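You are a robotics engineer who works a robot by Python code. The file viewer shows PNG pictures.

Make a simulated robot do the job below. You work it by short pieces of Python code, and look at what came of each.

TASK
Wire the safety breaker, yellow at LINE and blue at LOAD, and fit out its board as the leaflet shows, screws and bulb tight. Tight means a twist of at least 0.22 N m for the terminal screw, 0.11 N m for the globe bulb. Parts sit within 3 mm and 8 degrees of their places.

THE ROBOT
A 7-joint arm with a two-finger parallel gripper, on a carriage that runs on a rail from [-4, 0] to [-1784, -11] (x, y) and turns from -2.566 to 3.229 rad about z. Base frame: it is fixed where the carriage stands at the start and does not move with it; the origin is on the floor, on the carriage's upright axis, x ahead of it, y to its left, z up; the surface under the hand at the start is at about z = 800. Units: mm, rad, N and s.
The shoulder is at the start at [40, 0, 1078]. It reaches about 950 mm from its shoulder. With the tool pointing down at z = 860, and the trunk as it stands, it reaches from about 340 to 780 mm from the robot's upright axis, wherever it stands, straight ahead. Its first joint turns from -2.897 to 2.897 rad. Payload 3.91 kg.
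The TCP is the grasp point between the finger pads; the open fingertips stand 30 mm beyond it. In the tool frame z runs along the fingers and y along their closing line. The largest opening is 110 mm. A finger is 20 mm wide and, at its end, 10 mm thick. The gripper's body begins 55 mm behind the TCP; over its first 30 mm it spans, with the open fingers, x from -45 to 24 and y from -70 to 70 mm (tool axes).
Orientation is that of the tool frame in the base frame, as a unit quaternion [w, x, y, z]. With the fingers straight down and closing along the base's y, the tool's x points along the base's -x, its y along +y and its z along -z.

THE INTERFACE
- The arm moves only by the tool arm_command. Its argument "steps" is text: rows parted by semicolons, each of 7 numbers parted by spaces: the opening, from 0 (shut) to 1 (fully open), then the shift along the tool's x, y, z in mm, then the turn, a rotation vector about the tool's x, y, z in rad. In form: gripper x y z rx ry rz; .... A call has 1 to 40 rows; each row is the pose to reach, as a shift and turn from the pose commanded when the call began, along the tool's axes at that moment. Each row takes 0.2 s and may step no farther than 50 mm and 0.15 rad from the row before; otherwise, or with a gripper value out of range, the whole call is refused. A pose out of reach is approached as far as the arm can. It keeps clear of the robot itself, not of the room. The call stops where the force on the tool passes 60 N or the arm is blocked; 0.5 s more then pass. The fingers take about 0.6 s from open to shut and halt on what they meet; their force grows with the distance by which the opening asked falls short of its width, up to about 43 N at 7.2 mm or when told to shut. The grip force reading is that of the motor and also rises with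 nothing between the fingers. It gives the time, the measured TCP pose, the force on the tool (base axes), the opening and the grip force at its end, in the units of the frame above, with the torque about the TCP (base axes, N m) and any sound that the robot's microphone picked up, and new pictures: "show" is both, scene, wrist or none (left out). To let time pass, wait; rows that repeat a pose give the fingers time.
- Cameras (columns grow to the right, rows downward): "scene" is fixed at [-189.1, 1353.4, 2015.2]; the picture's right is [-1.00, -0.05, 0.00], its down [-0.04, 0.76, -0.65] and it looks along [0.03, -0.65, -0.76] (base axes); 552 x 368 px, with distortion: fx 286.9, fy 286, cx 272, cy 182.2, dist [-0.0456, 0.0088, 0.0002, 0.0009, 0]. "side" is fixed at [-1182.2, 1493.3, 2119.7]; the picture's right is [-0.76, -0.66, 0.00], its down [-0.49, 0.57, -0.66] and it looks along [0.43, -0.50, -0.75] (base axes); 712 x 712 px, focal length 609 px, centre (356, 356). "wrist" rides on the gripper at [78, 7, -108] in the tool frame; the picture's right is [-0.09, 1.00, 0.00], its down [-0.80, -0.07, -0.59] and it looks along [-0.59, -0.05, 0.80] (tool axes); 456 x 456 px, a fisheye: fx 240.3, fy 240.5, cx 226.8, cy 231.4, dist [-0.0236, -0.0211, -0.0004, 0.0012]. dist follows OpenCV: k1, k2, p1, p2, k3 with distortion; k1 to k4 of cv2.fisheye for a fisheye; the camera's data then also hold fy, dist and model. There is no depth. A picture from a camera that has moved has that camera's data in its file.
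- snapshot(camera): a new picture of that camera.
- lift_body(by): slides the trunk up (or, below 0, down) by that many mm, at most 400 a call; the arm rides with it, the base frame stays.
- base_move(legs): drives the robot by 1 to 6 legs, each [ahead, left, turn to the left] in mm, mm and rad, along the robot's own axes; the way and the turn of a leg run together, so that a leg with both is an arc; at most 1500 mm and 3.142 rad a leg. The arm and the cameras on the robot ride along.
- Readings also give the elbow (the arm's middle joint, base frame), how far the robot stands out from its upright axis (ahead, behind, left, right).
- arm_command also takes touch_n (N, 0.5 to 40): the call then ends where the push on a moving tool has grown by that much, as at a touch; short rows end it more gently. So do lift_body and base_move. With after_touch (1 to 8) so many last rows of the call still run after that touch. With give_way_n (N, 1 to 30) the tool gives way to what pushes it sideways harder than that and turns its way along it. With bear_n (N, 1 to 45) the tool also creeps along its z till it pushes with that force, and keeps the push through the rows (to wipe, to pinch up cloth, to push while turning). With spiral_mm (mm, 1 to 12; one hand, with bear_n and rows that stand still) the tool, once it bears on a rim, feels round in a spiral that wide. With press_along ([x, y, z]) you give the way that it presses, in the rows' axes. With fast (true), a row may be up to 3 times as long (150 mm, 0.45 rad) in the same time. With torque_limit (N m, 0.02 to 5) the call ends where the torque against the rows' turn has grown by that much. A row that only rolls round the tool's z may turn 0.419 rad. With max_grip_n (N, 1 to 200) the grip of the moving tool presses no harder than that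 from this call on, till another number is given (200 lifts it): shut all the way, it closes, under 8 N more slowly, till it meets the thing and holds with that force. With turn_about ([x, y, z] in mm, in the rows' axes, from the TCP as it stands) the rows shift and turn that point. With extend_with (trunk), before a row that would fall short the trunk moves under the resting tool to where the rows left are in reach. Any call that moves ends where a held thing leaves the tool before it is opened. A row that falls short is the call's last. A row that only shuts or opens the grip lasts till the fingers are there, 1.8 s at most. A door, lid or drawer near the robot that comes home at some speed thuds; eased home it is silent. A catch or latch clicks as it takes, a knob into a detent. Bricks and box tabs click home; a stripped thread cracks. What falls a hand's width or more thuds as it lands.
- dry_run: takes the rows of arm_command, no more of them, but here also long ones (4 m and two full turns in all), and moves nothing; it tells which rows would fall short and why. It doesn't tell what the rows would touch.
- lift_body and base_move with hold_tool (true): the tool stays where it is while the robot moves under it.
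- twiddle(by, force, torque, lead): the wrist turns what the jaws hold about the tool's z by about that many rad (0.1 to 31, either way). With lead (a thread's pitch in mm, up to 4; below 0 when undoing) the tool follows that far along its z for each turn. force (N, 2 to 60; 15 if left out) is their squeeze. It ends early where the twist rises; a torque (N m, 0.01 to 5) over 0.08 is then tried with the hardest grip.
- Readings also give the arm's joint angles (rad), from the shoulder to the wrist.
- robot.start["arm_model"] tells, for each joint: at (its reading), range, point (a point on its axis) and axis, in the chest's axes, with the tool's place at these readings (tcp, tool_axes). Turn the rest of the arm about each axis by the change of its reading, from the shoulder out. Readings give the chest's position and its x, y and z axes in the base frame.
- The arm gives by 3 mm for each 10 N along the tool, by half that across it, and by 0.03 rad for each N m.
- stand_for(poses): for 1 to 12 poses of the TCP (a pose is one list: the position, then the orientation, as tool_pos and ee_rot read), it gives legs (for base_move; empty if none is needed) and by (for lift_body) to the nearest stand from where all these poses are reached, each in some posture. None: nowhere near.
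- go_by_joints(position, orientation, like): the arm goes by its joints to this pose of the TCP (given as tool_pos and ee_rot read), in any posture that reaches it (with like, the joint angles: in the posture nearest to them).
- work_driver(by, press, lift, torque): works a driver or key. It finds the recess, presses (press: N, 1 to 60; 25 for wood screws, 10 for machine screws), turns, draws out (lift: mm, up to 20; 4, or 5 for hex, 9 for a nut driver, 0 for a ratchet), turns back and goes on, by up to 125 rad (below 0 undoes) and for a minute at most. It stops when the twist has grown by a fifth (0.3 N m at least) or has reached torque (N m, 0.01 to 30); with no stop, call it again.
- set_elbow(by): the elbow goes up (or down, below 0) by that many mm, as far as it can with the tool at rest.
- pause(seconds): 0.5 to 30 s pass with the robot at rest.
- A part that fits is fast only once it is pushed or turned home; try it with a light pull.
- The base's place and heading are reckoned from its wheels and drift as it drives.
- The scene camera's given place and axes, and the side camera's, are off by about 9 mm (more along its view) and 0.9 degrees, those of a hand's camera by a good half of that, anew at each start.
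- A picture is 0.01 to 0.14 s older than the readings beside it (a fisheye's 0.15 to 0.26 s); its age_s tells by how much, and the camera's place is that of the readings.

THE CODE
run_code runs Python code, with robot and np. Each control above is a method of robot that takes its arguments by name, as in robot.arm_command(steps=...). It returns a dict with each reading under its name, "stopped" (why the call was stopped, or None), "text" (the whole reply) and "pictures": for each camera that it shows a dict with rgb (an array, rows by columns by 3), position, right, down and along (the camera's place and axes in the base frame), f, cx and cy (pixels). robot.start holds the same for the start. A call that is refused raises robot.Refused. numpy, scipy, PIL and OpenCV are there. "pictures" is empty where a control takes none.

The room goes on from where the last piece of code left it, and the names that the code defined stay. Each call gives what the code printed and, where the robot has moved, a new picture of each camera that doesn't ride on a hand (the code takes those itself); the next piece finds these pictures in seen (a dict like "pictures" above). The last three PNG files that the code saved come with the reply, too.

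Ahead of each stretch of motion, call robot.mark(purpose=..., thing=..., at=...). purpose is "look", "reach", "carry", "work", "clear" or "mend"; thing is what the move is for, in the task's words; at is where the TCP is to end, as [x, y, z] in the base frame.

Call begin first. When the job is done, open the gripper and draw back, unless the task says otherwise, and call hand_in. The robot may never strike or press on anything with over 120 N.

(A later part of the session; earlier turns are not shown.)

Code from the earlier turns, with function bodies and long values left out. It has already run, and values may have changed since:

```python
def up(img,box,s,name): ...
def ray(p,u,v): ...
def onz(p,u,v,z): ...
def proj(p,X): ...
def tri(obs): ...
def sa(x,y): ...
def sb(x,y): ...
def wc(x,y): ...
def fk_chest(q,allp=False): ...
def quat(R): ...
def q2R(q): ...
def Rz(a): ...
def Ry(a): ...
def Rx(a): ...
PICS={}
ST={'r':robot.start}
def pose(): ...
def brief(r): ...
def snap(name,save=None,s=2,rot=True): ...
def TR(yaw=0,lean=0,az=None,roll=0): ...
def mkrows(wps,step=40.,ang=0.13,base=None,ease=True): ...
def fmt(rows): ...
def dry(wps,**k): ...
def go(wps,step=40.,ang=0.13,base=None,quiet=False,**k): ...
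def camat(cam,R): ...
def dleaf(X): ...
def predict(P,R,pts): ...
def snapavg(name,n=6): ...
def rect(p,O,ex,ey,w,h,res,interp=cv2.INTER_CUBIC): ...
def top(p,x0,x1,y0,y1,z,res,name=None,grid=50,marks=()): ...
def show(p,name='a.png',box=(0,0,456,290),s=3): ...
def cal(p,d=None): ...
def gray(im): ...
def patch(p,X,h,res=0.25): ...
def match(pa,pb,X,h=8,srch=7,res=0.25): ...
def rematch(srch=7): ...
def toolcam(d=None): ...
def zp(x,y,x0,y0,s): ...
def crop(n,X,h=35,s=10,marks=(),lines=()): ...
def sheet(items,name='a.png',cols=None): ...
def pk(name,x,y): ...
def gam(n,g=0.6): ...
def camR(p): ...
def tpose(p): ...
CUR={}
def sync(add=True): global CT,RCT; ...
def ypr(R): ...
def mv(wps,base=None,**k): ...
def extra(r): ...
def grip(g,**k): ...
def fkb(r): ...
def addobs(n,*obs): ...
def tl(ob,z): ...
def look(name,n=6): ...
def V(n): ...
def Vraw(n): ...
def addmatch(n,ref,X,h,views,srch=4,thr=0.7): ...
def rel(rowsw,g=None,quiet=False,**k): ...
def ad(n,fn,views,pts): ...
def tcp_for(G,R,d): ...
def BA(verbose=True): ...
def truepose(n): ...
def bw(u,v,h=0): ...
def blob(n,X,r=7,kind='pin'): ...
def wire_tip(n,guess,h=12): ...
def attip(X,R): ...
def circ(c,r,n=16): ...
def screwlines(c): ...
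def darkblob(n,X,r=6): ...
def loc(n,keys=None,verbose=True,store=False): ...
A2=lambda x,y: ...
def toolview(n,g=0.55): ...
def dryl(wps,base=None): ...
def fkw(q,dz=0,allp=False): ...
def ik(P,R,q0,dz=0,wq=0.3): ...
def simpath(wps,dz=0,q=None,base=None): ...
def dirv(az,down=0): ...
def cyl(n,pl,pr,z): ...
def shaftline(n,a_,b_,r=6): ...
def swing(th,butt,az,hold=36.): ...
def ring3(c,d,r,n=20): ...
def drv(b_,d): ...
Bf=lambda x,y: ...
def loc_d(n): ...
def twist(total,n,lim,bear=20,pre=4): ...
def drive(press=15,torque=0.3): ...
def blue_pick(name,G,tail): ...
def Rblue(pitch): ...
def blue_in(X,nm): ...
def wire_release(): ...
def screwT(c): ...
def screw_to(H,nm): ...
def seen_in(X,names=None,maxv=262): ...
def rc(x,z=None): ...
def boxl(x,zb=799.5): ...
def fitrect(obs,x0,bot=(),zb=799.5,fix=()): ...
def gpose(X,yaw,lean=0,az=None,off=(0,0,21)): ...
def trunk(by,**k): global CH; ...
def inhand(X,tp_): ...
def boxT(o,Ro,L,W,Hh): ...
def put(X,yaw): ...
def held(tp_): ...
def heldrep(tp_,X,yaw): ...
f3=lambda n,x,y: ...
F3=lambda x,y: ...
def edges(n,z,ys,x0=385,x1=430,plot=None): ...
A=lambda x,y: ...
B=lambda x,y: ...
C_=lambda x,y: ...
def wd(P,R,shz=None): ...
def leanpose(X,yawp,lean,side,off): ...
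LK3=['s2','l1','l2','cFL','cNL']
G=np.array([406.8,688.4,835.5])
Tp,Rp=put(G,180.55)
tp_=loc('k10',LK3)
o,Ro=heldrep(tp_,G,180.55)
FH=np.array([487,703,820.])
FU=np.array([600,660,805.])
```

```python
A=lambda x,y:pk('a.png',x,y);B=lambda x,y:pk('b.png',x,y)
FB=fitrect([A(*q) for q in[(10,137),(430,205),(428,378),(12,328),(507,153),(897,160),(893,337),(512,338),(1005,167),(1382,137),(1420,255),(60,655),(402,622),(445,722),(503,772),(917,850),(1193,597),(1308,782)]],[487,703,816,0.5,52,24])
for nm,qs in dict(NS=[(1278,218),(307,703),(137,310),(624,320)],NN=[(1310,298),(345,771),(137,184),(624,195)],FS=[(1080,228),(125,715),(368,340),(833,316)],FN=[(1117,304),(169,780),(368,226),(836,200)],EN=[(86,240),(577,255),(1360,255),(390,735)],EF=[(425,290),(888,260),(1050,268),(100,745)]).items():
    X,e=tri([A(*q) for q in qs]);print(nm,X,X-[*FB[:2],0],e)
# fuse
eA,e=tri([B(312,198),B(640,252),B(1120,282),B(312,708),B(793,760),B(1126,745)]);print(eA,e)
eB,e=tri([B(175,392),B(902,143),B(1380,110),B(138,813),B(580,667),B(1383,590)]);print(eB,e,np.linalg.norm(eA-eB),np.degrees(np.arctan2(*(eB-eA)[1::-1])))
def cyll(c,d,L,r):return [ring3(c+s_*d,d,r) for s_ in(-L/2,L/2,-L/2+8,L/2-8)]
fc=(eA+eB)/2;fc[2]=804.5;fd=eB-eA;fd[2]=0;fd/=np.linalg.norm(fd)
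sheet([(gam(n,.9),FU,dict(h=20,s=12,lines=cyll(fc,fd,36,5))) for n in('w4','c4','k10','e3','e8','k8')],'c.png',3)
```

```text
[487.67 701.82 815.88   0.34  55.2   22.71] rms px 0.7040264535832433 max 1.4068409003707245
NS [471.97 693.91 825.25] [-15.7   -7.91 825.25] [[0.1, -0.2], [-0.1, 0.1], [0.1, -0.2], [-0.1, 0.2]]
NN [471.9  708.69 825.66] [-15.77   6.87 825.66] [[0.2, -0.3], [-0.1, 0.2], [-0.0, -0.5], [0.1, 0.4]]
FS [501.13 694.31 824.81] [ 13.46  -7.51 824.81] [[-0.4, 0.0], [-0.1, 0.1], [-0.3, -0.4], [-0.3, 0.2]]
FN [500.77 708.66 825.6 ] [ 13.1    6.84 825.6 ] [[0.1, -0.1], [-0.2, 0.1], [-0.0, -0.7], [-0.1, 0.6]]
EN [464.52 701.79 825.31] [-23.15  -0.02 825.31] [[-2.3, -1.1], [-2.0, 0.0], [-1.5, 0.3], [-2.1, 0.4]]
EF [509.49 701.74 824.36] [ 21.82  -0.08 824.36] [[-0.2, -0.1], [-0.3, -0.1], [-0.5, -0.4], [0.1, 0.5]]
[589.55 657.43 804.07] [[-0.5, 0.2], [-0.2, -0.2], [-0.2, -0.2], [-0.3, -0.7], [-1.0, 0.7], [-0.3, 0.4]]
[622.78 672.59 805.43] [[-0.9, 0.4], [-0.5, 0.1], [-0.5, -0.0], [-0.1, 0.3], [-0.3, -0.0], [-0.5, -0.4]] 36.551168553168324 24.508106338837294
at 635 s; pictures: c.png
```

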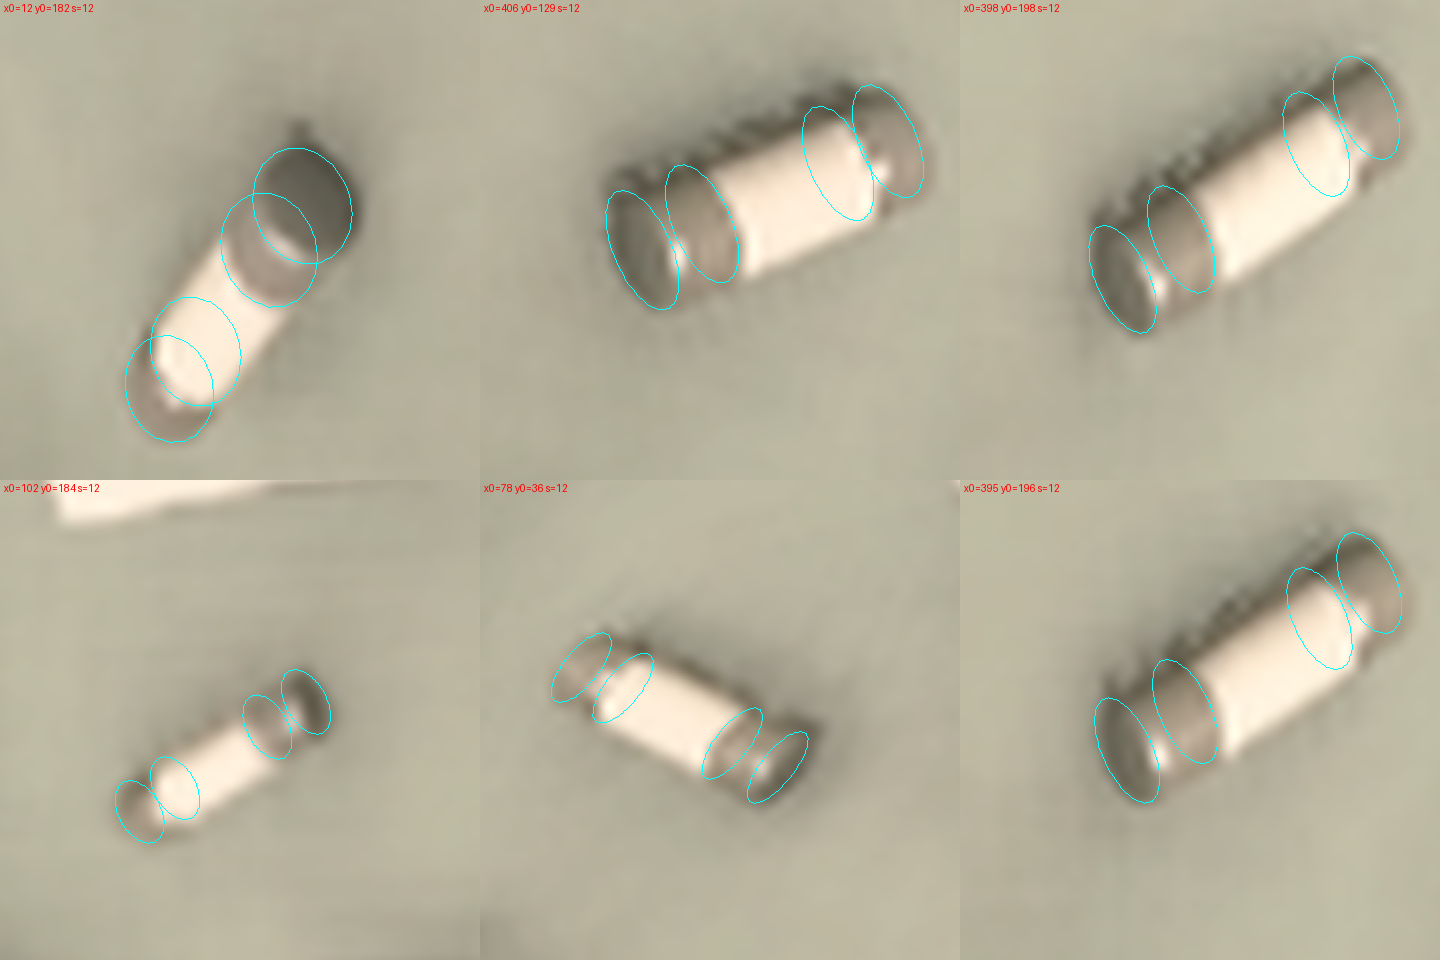

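```python
FC=np.array([606.5,664.8,804.7]);FAZ=23.5;FG=np.array([486.9,701.5,820.9])
CORN=np.array([-10.3,0,30.])
def fusepose(c,az,lean=45,below=3.4):
    R=TR(180+az,lean,az);return np.array(c,float)-[0,0,below]-R@CORN,R
Tf,Rf=fusepose(FC,FAZ);Tq,Rq=fusepose(FG,0.55);print(Tf,wd(Tf,Rf),Tq,wd(Tq,Rq))
q=np.array(ST['r']['joint angles'])
for j4 in(0.03,0.2,0.3,0.4,0.5,0.6):
    q_=q.copy();q_[3]=j4;pts=fkw(q_,0,True)[2];print(j4,np.linalg.norm(pts[5]-pts[1]),end='; ')
P,R=CUR['p']
wps=[(P+[0,0,30],R),([470,688,900],TR(245,25,65)),([555,660,888],TR(210,42,30)),(Tf+[0,0,30],Rf),(Tf,Rf),(Tf+[0,0,40],Rf),(Tq+[0,0,35],Rq),(Tq,Rq)]
print();simpath(wps);dryl(wps)
def bodypts(P,R):return np.array([P+R@[x,y,z] for x in(-45,24) for y in(-70,70) for z in(-55,-85)])
print(bodypts(Tf,Rf)[[0,2]],bodypts(Tq,Rq)[[0,2]])
```

```text
[593.73 659.25 829.8 ] (np.float64(720.7539276324662), np.float64(974.7532934250601)) [472.97 701.37 846.  ] (np.float64(736.6084715917474), np.float64(990.9532934250601))
0.03 741.0263727754951; 0.2 743.8315871480158; 0.3 742.9743210991609; 0.4 740.2613555024384; 0.5 735.6994727533661; 0.6 729.3000871080757; 
[407.21 681.   888.84] q [-0.43  1.19 -0.73  0.83 -2.21 -1.13 -0.93] err 0.0 elbow [ 159.  369. 1151.] wrist [ 407.  624. 1086.]
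[470. 688. 900.] q [-0.4   1.22 -0.81  0.81 -2.13 -0.96 -0.56] err 0.0 elbow [ 171.  367. 1142.] wrist [ 433.  609. 1086.]
[555. 660. 888.] q [-0.49  1.33 -1.06  0.93 -2.09 -0.6   0.01] err 0.0 elbow [ 147.  384. 1109.] wrist [ 436.  591. 1040.]
[593.73 659.25 859.8 ] q [-0.41  1.47 -1.17  0.73 -2.14 -0.62  0.28] err 0.0 elbow [ 181.  378. 1058.] wrist [ 461.  601. 1005.]
[593.73 659.25 829.8 ] q [-0.4   1.52 -1.17  0.71 -2.13 -0.59  0.3 ] err 0.0 elbow [ 184.  377. 1040.] wrist [461. 601. 975.]
[593.73 659.25 869.8 ] q [-0.41  1.46 -1.17  0.73 -2.14 -0.63  0.28] err 0.0 elbow [ 180.  378. 1063.] wrist [ 461.  601. 1015.]
[472.97 701.37 881.  ] q [-0.56  1.56 -1.47  0.51 -2.33 -1.07  1.07] err 0.0 elbow [ 130.  397. 1036.] wrist [ 328.  700. 1026.]
[472.97 701.37 846.  ] q [-0.54  1.61 -1.47  0.49 -2.33 -1.05  1.11] err 0.0 elbow [ 134.  396. 1017.] wrist [328. 700. 991.]
8 rows: every row is in reach
[[500.97 695.24 836.87]
 [556.79 566.86 836.87]] [[401.59 770.68 853.07]
 [402.94 630.69 853.07]]
at 635 s; pictures: scene, side
```

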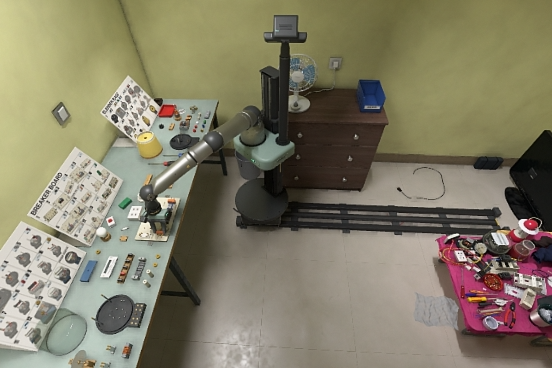

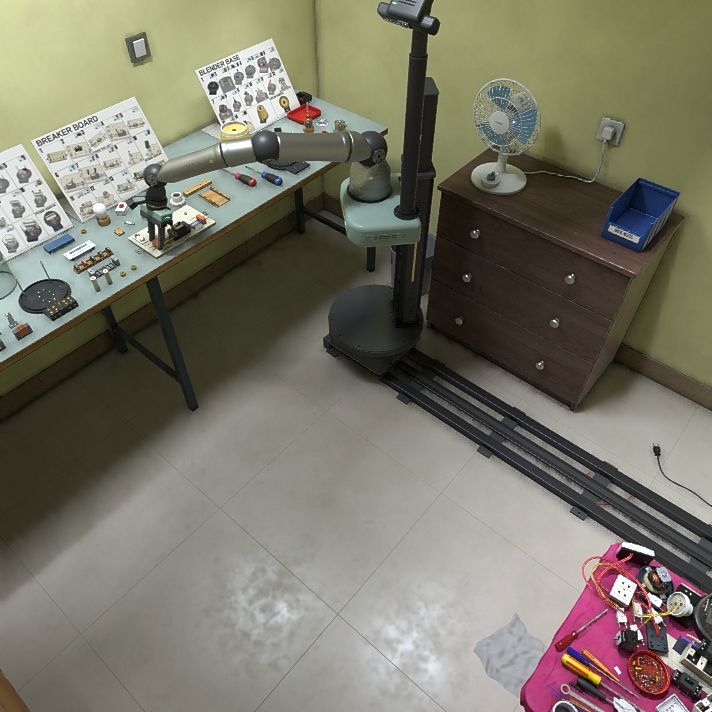

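```python
P,R=CUR['p']
robot.mark(purpose='clear',thing='orange clamp',at=(P+[0,0,32]).tolist())
grip(0.41)
P,R=CUR['p']
mv([(P+[0,0,14],R,0.42,14),(P+[8,0,34],R,0.42)])
p=snapavg('k11',3)
robot.mark(purpose='reach',thing='fuse',at=Tf.tolist())
mv([([470,688,902],TR(245,25,65),0.34),([555,660,888],TR(210,42,30),0.24),(Tf+[-3,-1,32],Rf,0.2),(Tf+[0,0,14],Rf,0.2,18)])
p=look('f1');tp_=loc('f1',['cFL','l1','l2']);print(tp_[0]-Tf,ST['r']['joint angles'])
def cyll(c,d,L=38,r=5.15):return [ring3(c+s_*d,d,r) for s_ in(-L/2,L/2,-L/2+8.5,L/2-8.5)]
sheet([(gam('f1',.7),FC,dict(h=45,s=8)),(gam('f1',.7),FC,dict(h=45,s=8,lines=cyll(FC,dirv(FAZ))))],'a.png');show(V('f1'),'b.png');show(V('k11'),'c.png')
```

```text
t 635.2 P [407.1  682.7  858.26] ypr [-89.26  16.22  90.22] F [0.2, 0.1, 0.6] T [-0.02, -0.01, -0.03] w 45.2 gf 0.0
  > mean force: [-0.12, 0.08, 0.4]
t 636.1 P [415.69 680.33 892.38] err [ 0.6  -2.37  0.12] rot err [-0.53  1.71  0.28] ypr [-89.25  16.19  90.57] F [1.2, 0.5, -0.6] T [-0.01, 0.0, -0.01] w 45.2 gf 0.0
t 639.2 P [593.5  660.32 843.65] err [-0.23  1.07 -0.15] rot err [ 4.4   0.86 -3.55] ypr [-156.81   45.06   23.55] F [0.6, 0.5, -0.4] T [0.04, 0.0, 0.01] w 22.3 gf 0.0
f1 loc {} true [593.16 660.67 843.95] minus reading [0. 0. 0.] [-156.75   45.06   23.63]
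[-0.56  1.43 14.15] [-0.405, 1.504, -1.178, 0.719, -2.117, -0.597, 0.288]
at 640 s; pictures: scene, side, a.png, b.png, c.png
```

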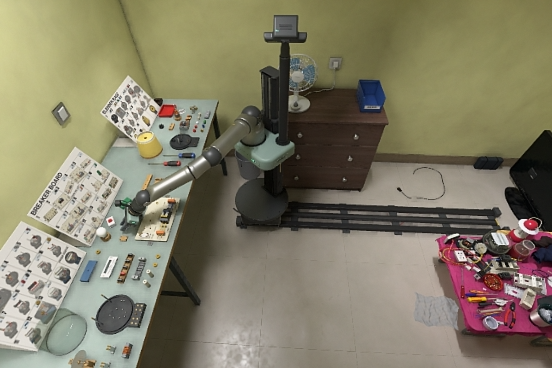

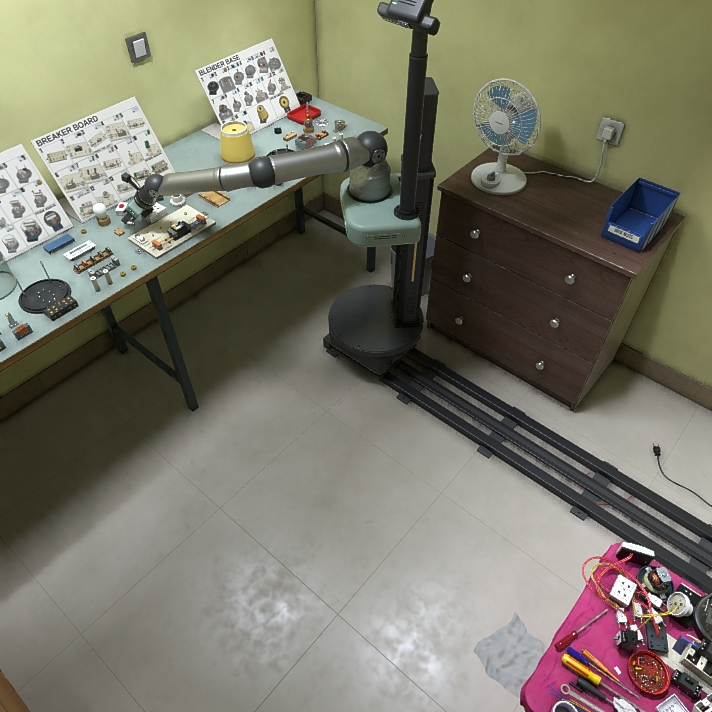

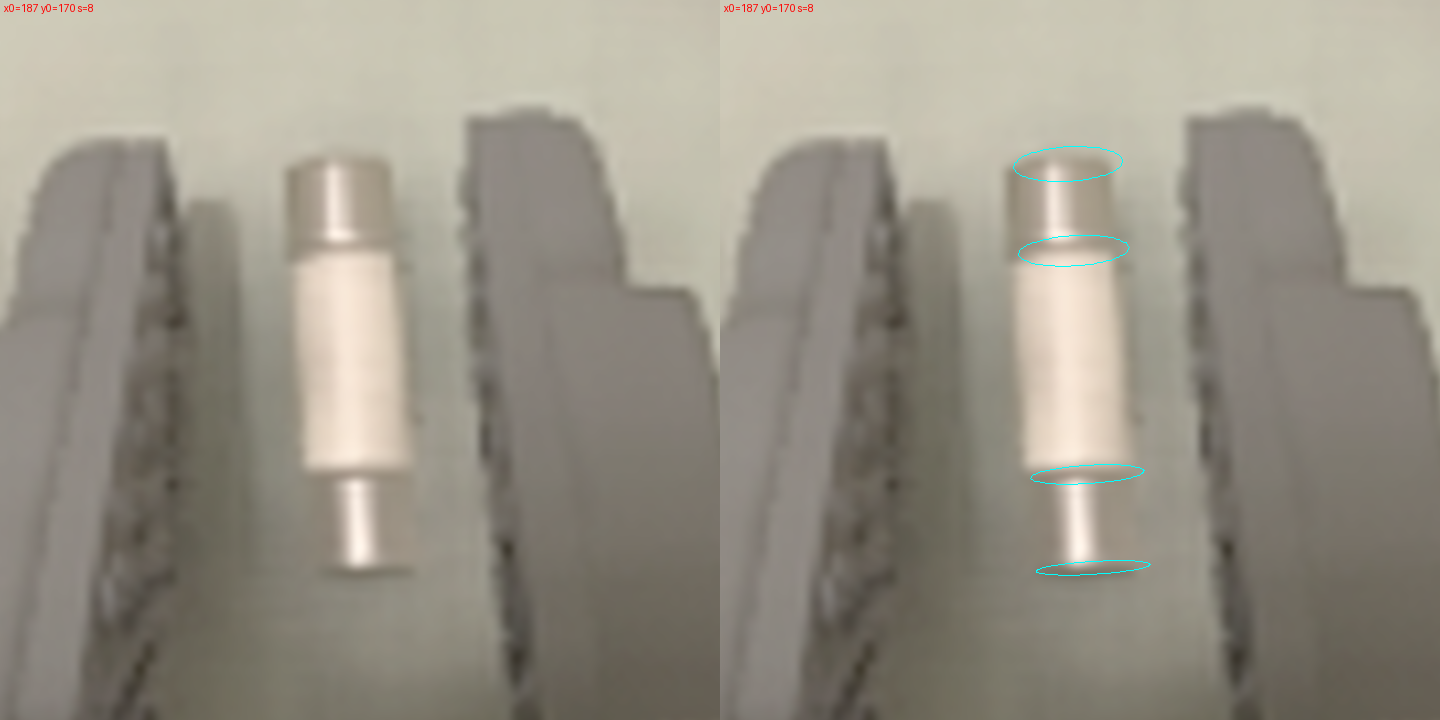

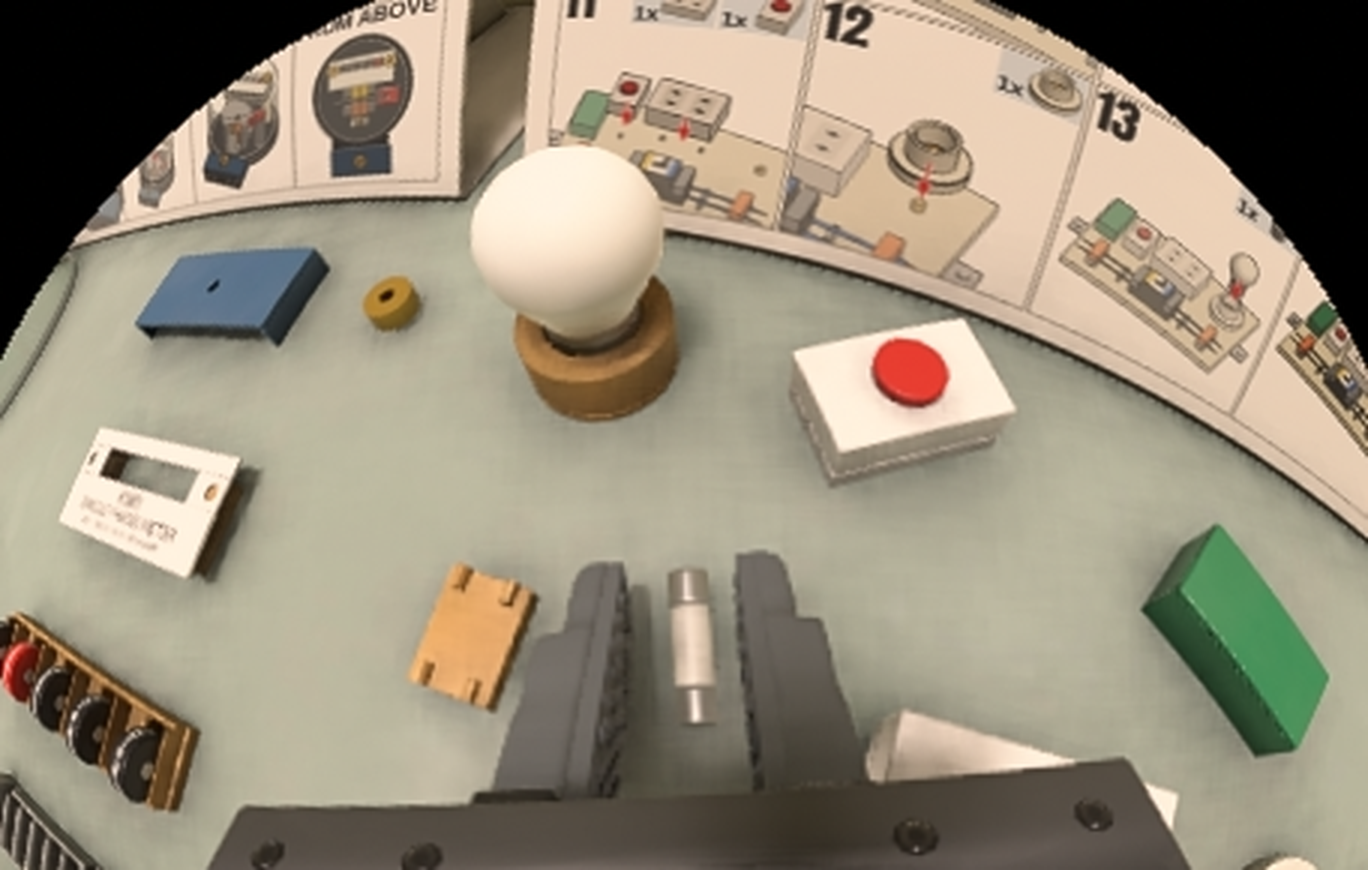

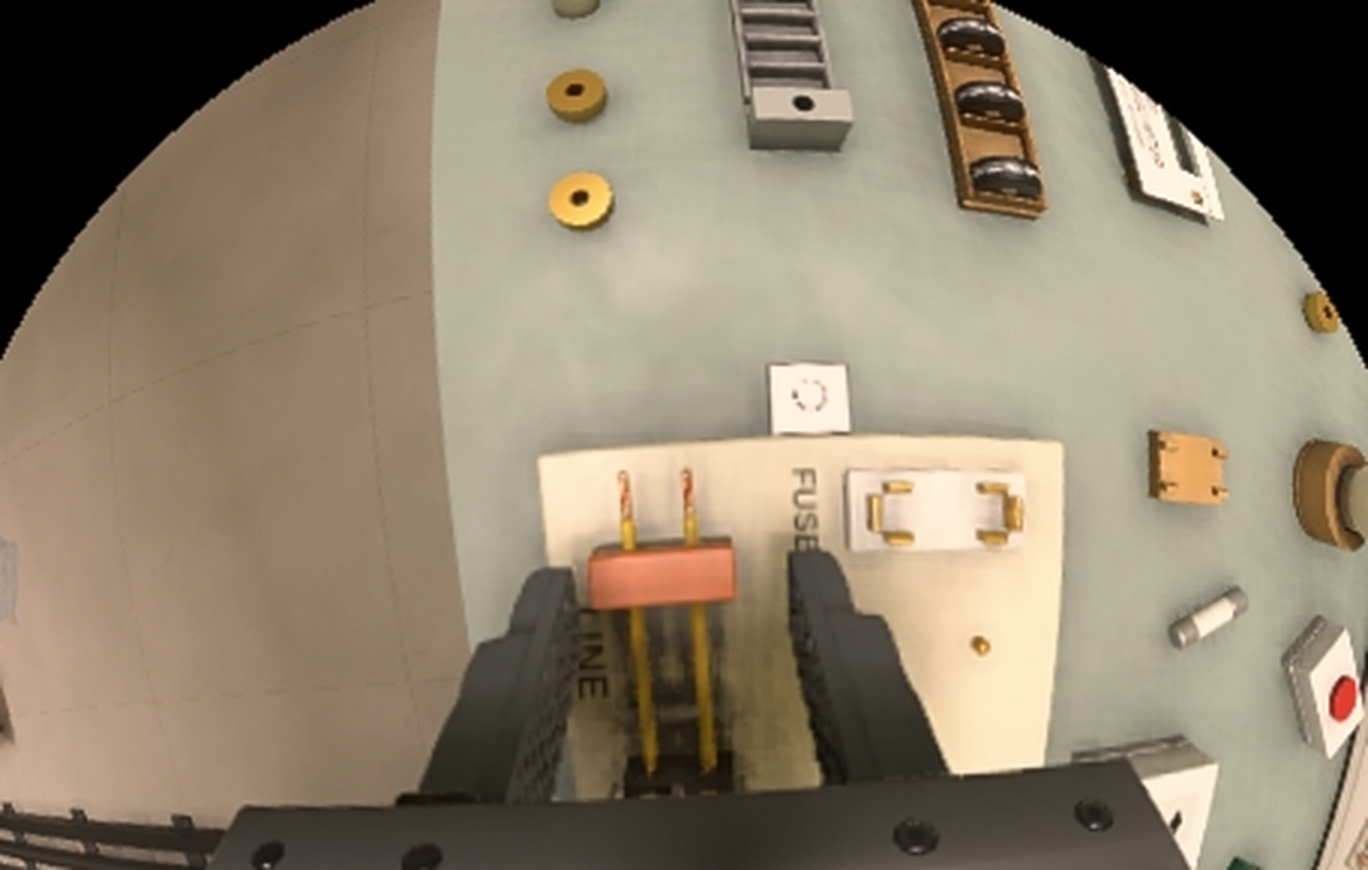

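```python
Pt,Rt=CUR['p']
FC2=FC-0.95*Rt[:,1]-0.35*dirv(FAZ)
Tf,Rf=fusepose(FC2,FAZ)
mv([(Tf+[0,0,5],Rf,0.18)])
r=mv([(Tf+[0,0,5],Rf,0.18),(Tf,Rf,0.18,1.7)],base=CUR['cmd'],touch_n=2)
p=look('f2');tp_=loc('f2',['cFL']);print('corner',tp_[0]+tp_[1]@CORN,ST['r']['text'].split('\n')[3:6])
sheet([(gam('f2',.7),FC2,dict(h=45,s=8)),(gam('f2',.7),FC2,dict(h=45,s=8,lines=cyll(FC2,dirv(FAZ))))],'a.png')
```

```text
t 640.5 P [593.76 660.27 835.26] err [0.74 0.3  0.46] rot err [-2.31 -0.01 -1.07] ypr [-156.51   44.95   23.32] F [0.2, -0.3, 1.4] T [-0.01, 0.0, -0.01] w 19.5 gf 0.0
t 641.6 P [592.12 659.96 829.05] err [-0.9  -0.02 -0.75] rot err [-2.72  0.09  1.1 ] ypr [-156.38   44.93   23.42] F [-0.2, 0.1, 0.1] T [-0.02, 0.04, -0.03] w 19.5 gf 0.0
f2 loc {} true [592.23 659.88 829.25] minus reading [0. 0. 0.] [-156.39   44.93   23.42]
corner [604.99 665.37 800.74] ['wrist_force: [-0.1, -0.3, 0.3]', 'mean force: [0.51, -0.12, -0.23]', 'torque: [0.0, -0.04, -0.05]']
at 642 s; pictures: scene, side, a.png
```

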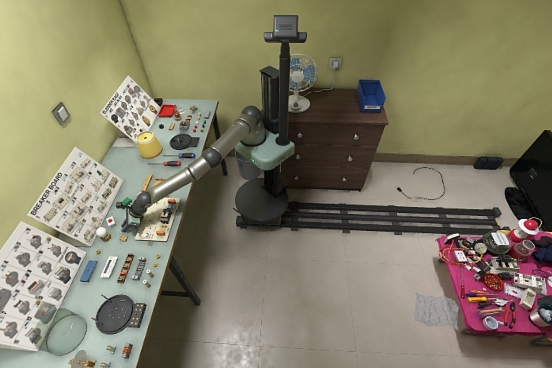

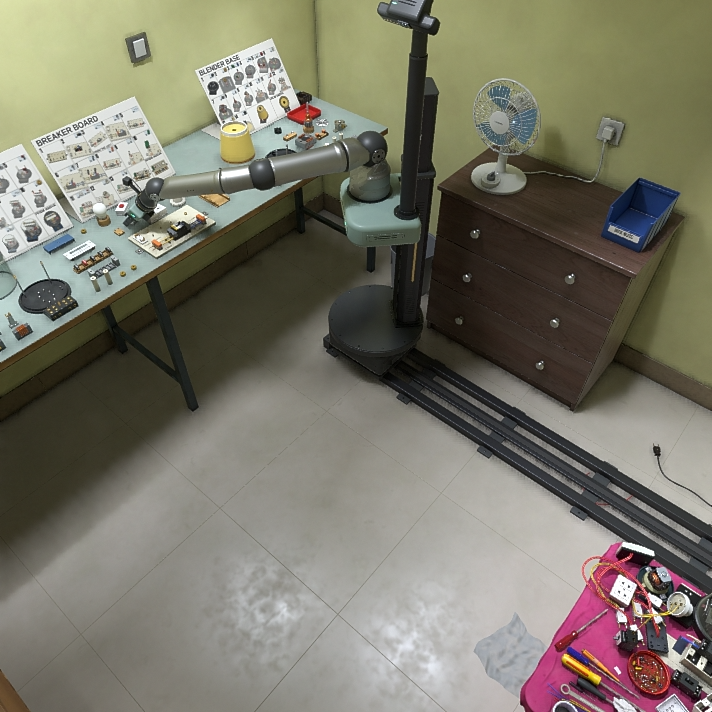

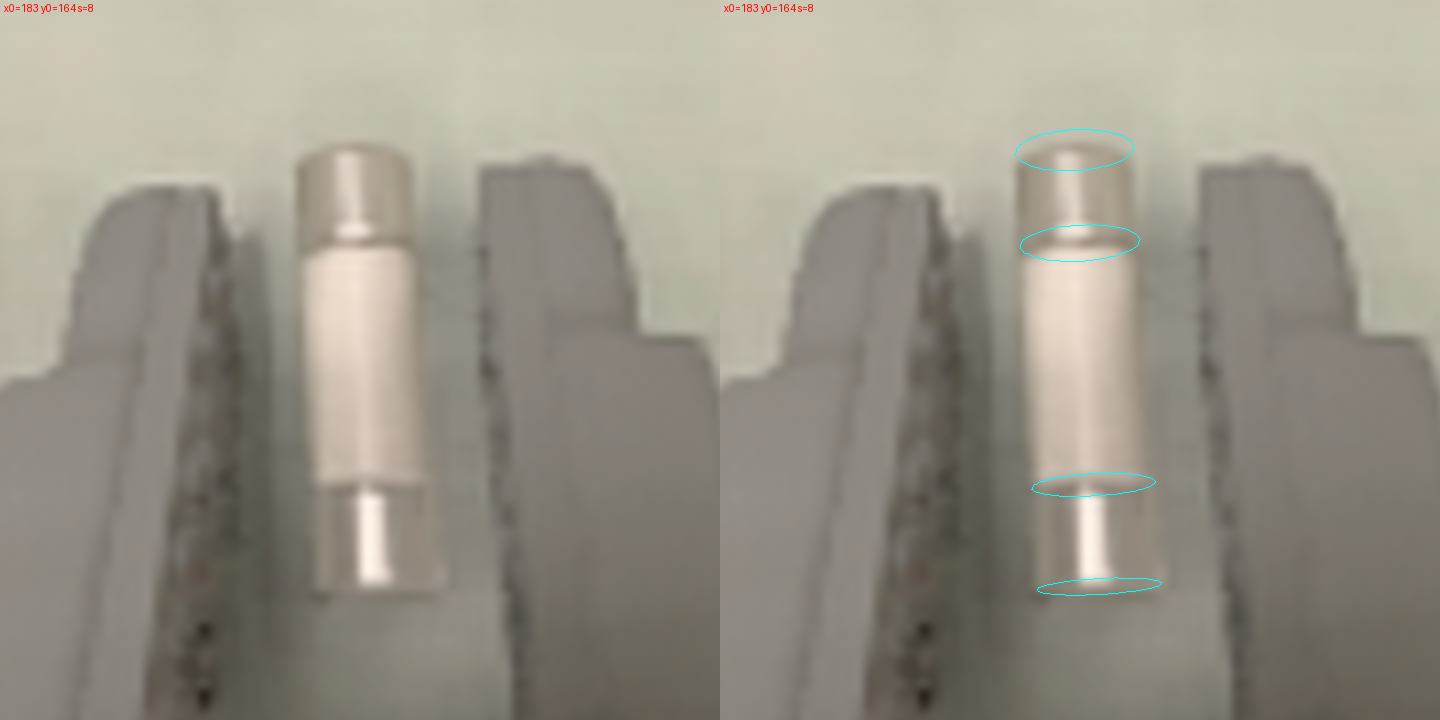

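```python
grip(0.03)
p=look('f3');tp_=CUR['p']=truepose('f3');Pt,Rt=tp_
FC3=FC2-0.7*dirv(FAZ);fT=truepose('f2')[1].T@(FC3-truepose('f2')[0]);dT=Rt.T@dirv(FAZ);print(fT,dT,CORN)
fT[1]=0;dT[1]=0
sheet([(toolview('f3',.7),fT,dict(h=45,s=8)),(toolview('f3',.7),fT,dict(h=45,s=8,lines=cyll(fT,dT)))],'a.png')
```

```text
t 643.3 P [592.28 659.75 829.25] ypr [-155.9    44.93   23.93] F [0.4, -0.2, -0.3] T [-0.01, 0.01, -0.02] w 8.4 gf 25.6
  > mean force: [-0.06, 0.17, -0.06]
[-7.44  0.18 27.26] [0.71 0.01 0.71] [-10.3   0.   30. ]
at 644 s; pictures: scene, side, a.png
```

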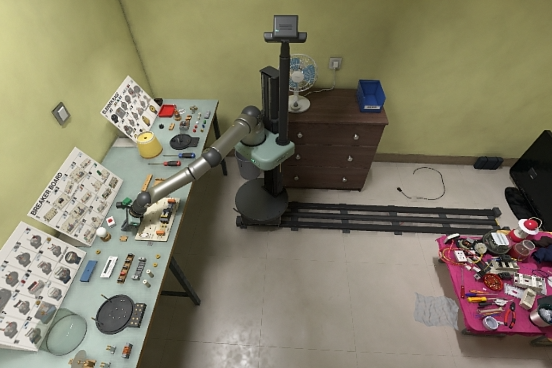

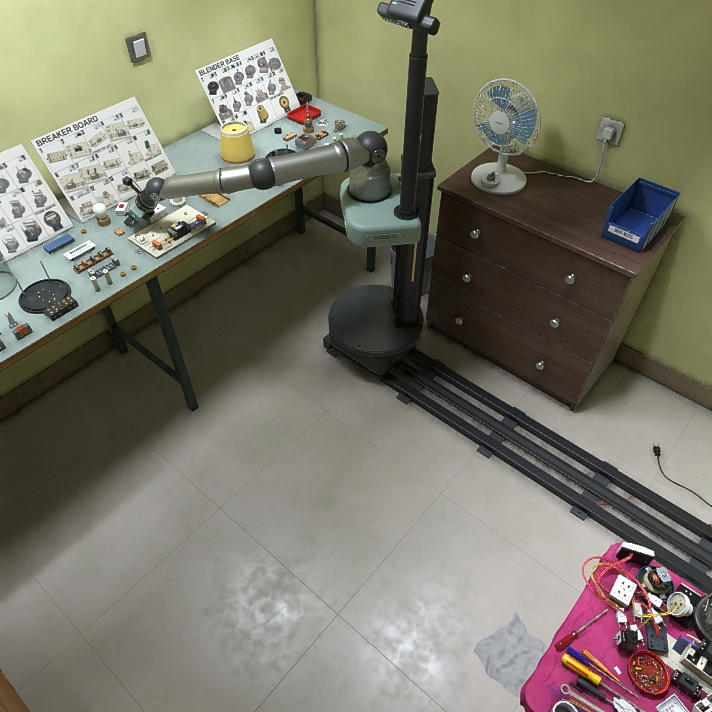

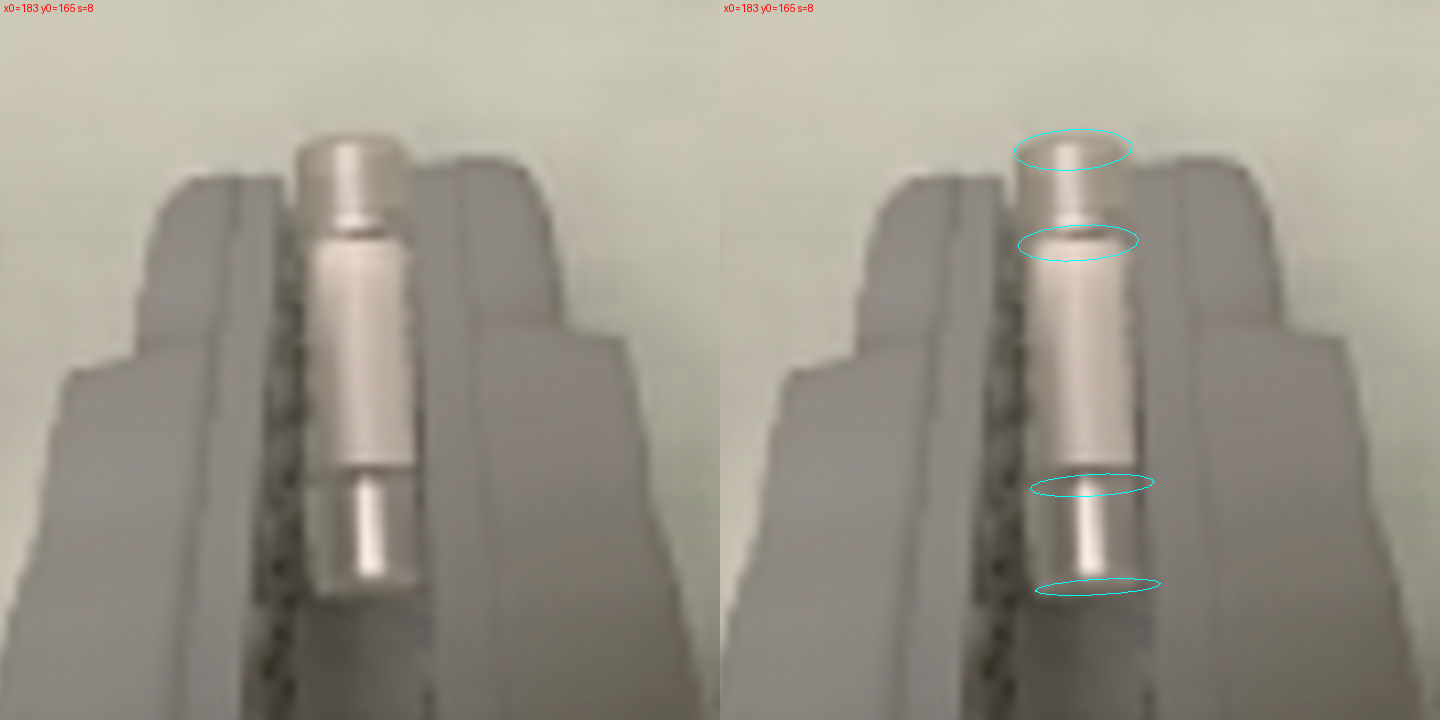

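```python
OT=fT.copy();dT/=np.linalg.norm(dT);ORt=np.array([dT,[0,-1,0],np.cross(dT,[0,-1,0])]).T;print(ORt)
G=FG.copy();Tp,Rp=put(G,0.55);print(Tp,ypr(Rp))
P,R=CUR['p']
wps=[(P+[0,0,12],R,None,12),(P+[-8,2,44],R,None,32),(Tp+[40,-12,40],Rz(np.radians(6))@Rp),(Tp+[3,-1,27],Rp),(Tp+[0,0,14],Rp,None,13)]
rows,_=mkrows(wps,base=CUR['p']);print(robot.dry_run(steps=fmt(rows))['text'])
robot.mark(purpose='carry',thing='fuse',at=Tp.tolist())
mv(wps)
p=look('f4');tp_=loc('f4',['cFL','l1','l2','s2']);o,Ro=heldrep(tp_,G,0.55);print(ST['r']['joint angles'])
def holderl(c=(486.9,701.5),z=825.3):
    R_=Rz(np.radians(0.55));f=lambda x,y,z_:np.array([*c,0])+R_@[x,y,z_]
    L=[[f(sx*9.5,sy*7.2,z),f(sx*19.5,sy*7.2,z)] for sx in(1,-1) for sy in(1,-1)]+[[f(sx*22,-5.5,z),f(sx*22,5.5,z)] for sx in(1,-1)]
    return L+[[f(27.5,11.5,815.8),f(27.5,-11.5,815.8),f(-27.5,-11.5,815.8),f(-27.5,11.5,815.8),f(27.5,11.5,815.8)]]
sheet([(gam('f4',.8),G,dict(h=50,s=7)),(gam('f4',.8),G,dict(h=50,s=7,lines=cyll(o,Ro[:,0])+holderl()))],'a.png');show(V('f4'),'b.png')
```

```text
[[ 0.71  0.    0.71]
 [ 0.   -1.    0.  ]
 [ 0.71  0.   -0.71]]
[472.91 701.37 845.45] [-179.45   44.93    0.55]
every row is in reach
t 646.2 P [473.49 700.23 858.66] err [ 0.58 -1.13 -0.79] rot err [ 1.16 -8.37 -5.45] ypr [-179.79   45.41    0.3 ] F [-0.2, -0.1, -0.6] T [0.01, 0.07, 0.0] w 8.4 gf 25.7
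f4 loc {'cFL': [0.1, -0.3], 'l1': [0.1, 0.1], 'l2': [-0.3, 0.0], 's2': [-0.1, 0.1]} true [473.66 701.14 858.65] minus reading [-0.06  0.97 -0.1 ] [-179.82   45.38    0.31]
held - goal [ 0.94 -0.27 13.31] rot deg [ 0.1  -0.45 -0.33]
[-0.555, 1.6, -1.501, 0.508, -2.3, -1.054, 1.091]
at 647 s; pictures: scene, side, a.png, b.png
```

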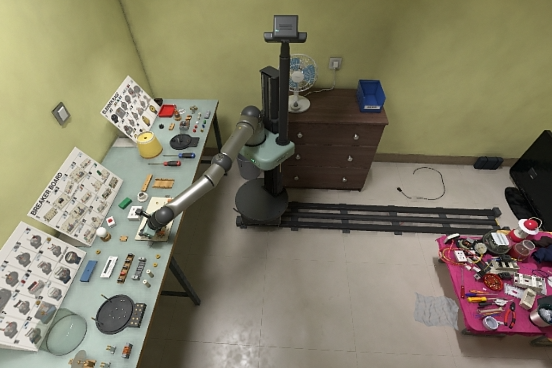

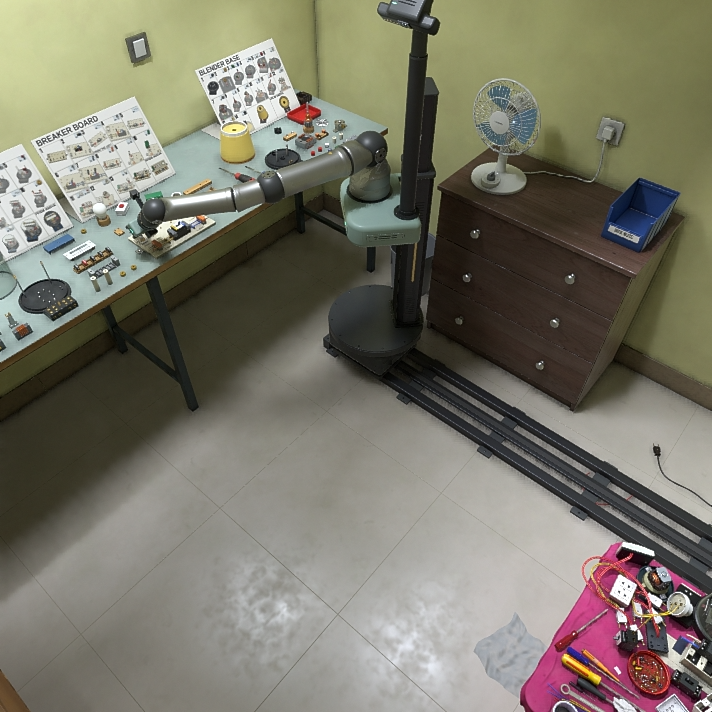

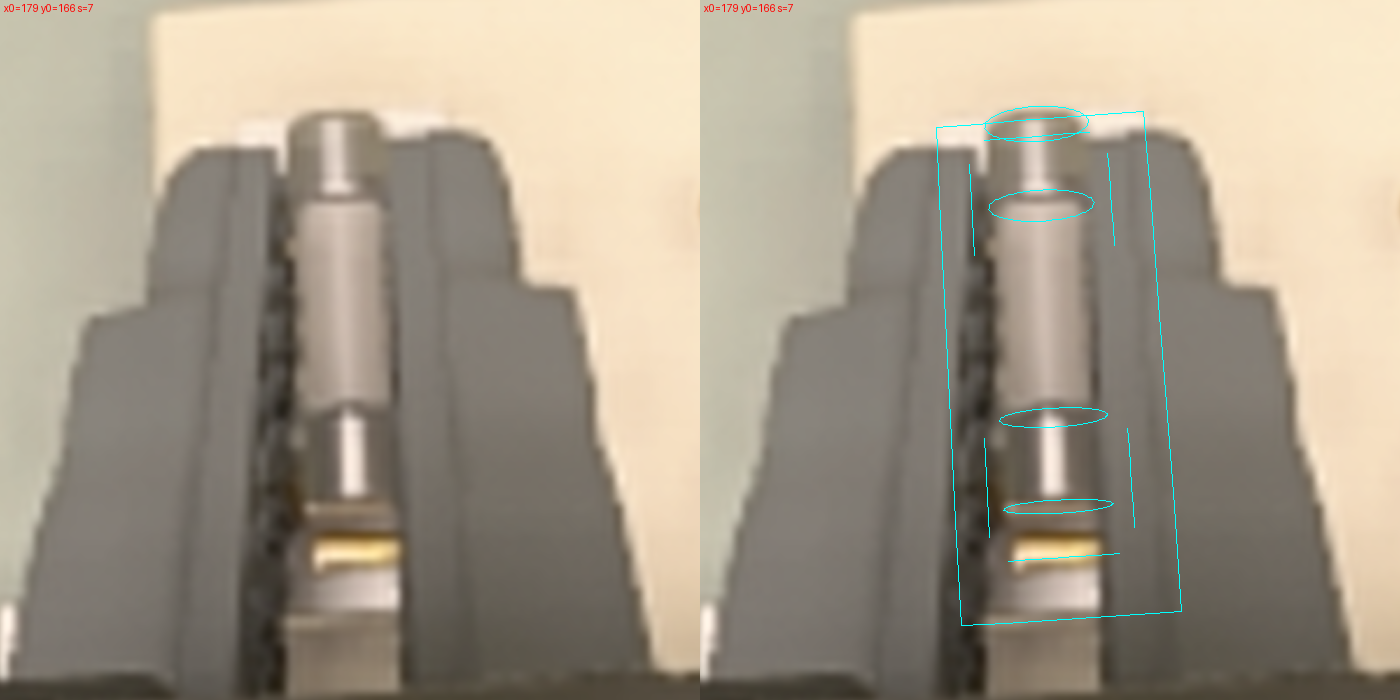

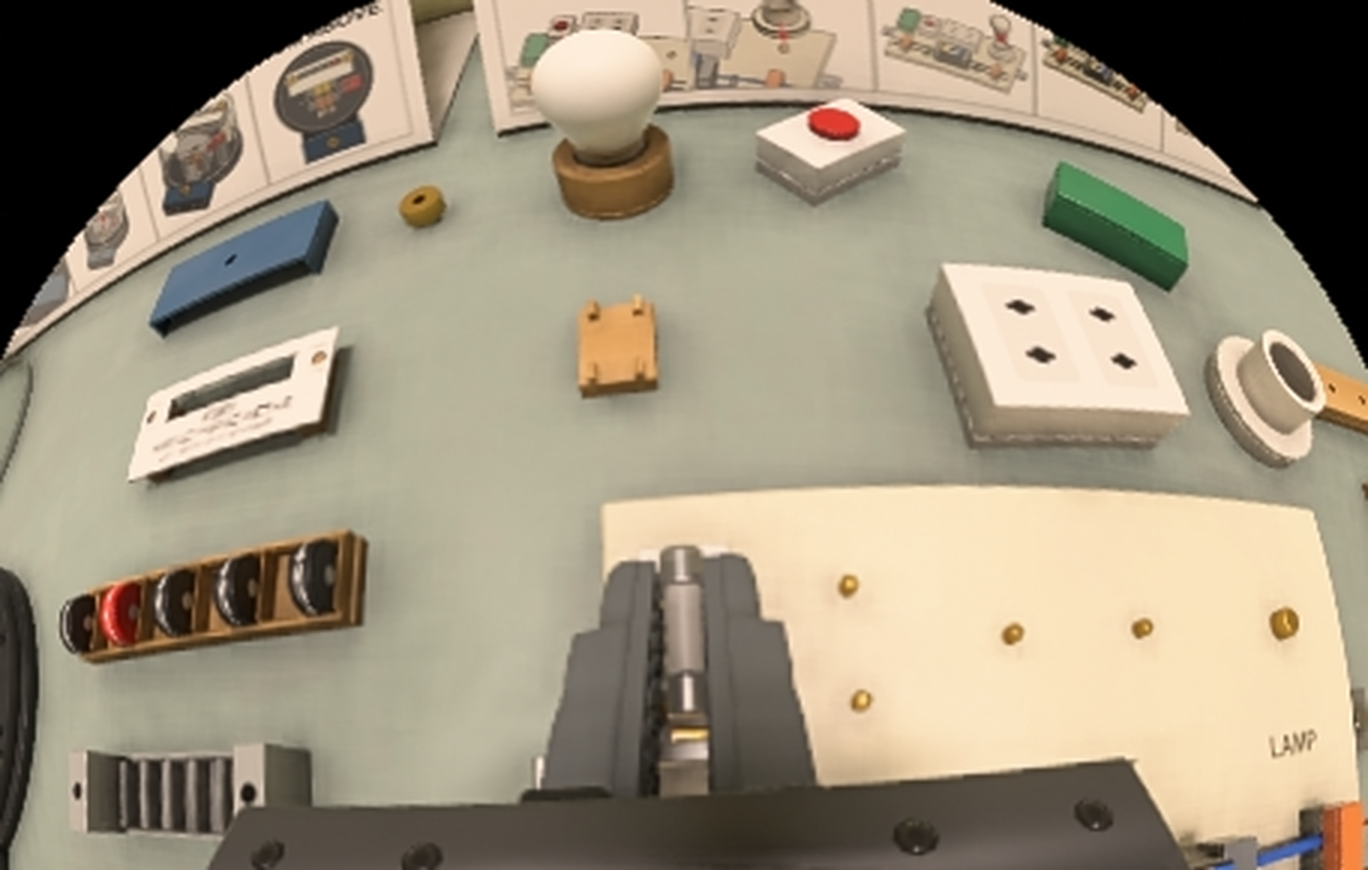

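```python
G=np.array([487.15,701.4,820.9]);Tp,Rp=put(G,0.55)
r=mv([(Tp+[0,0,11.5],Rp),(Tp+[0,0,9.5],Rp),(Tp+[0,0,-2.5],Rp,None,1.5)],touch_n=4)
p=look('f5');tp_=loc('f5',['cFL','l1','l2','s2','s1']);o,Ro=heldrep(tp_,G,0.55);print(ST['r']['text'].split('\n')[3:6])
sheet([(gam('f5',.8),G,dict(h=50,s=7)),(gam('f5',.8),G,dict(h=50,s=7,lines=cyll(o,Ro[:,0])+holderl(G[:2])))],'a.png')
```

```text
t 649.2 P [473.58 701.47 847.15] err [0.41 0.2  4.2 ] rot err [3.43 7.07 5.43] ypr [-179.22   44.53    1.07] F [0.1, 0.8, 0.1] T [-0.02, -0.01, 0.0] w 8.4 gf 25.4
  STOP: stopped in row 10: the force on the tool changed by as much as was asked; the commanded pose now lies on the row's line, as far along as the tool got
  > stopped in row 10: the force on the tool changed by as much as was asked; the commanded pose now lies on the row's line, as far along as the tool got
f5 loc {'cFL': [0.1, -0.5], 'l1': [0.1, -0.1], 'l2': [-0.3, -0.0], 's2': [0.1, 0.2], 's1': [-0.1, 0.2]} true [473.41 701.23 847.31] minus reading [-0.24 -0.24  0.17] [-179.28   44.51    1.02]
held - goal [0.07 0.12 1.76] rot deg [0.21 0.42 0.26]
['wrist_force: [-0.3, -0.1, 0.5]', 'mean force: [0.2, -0.44, 0.11]', 'torque: [-0.02, 0.0, -0.01]']
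at 650 s; pictures: scene, side, a.png
```

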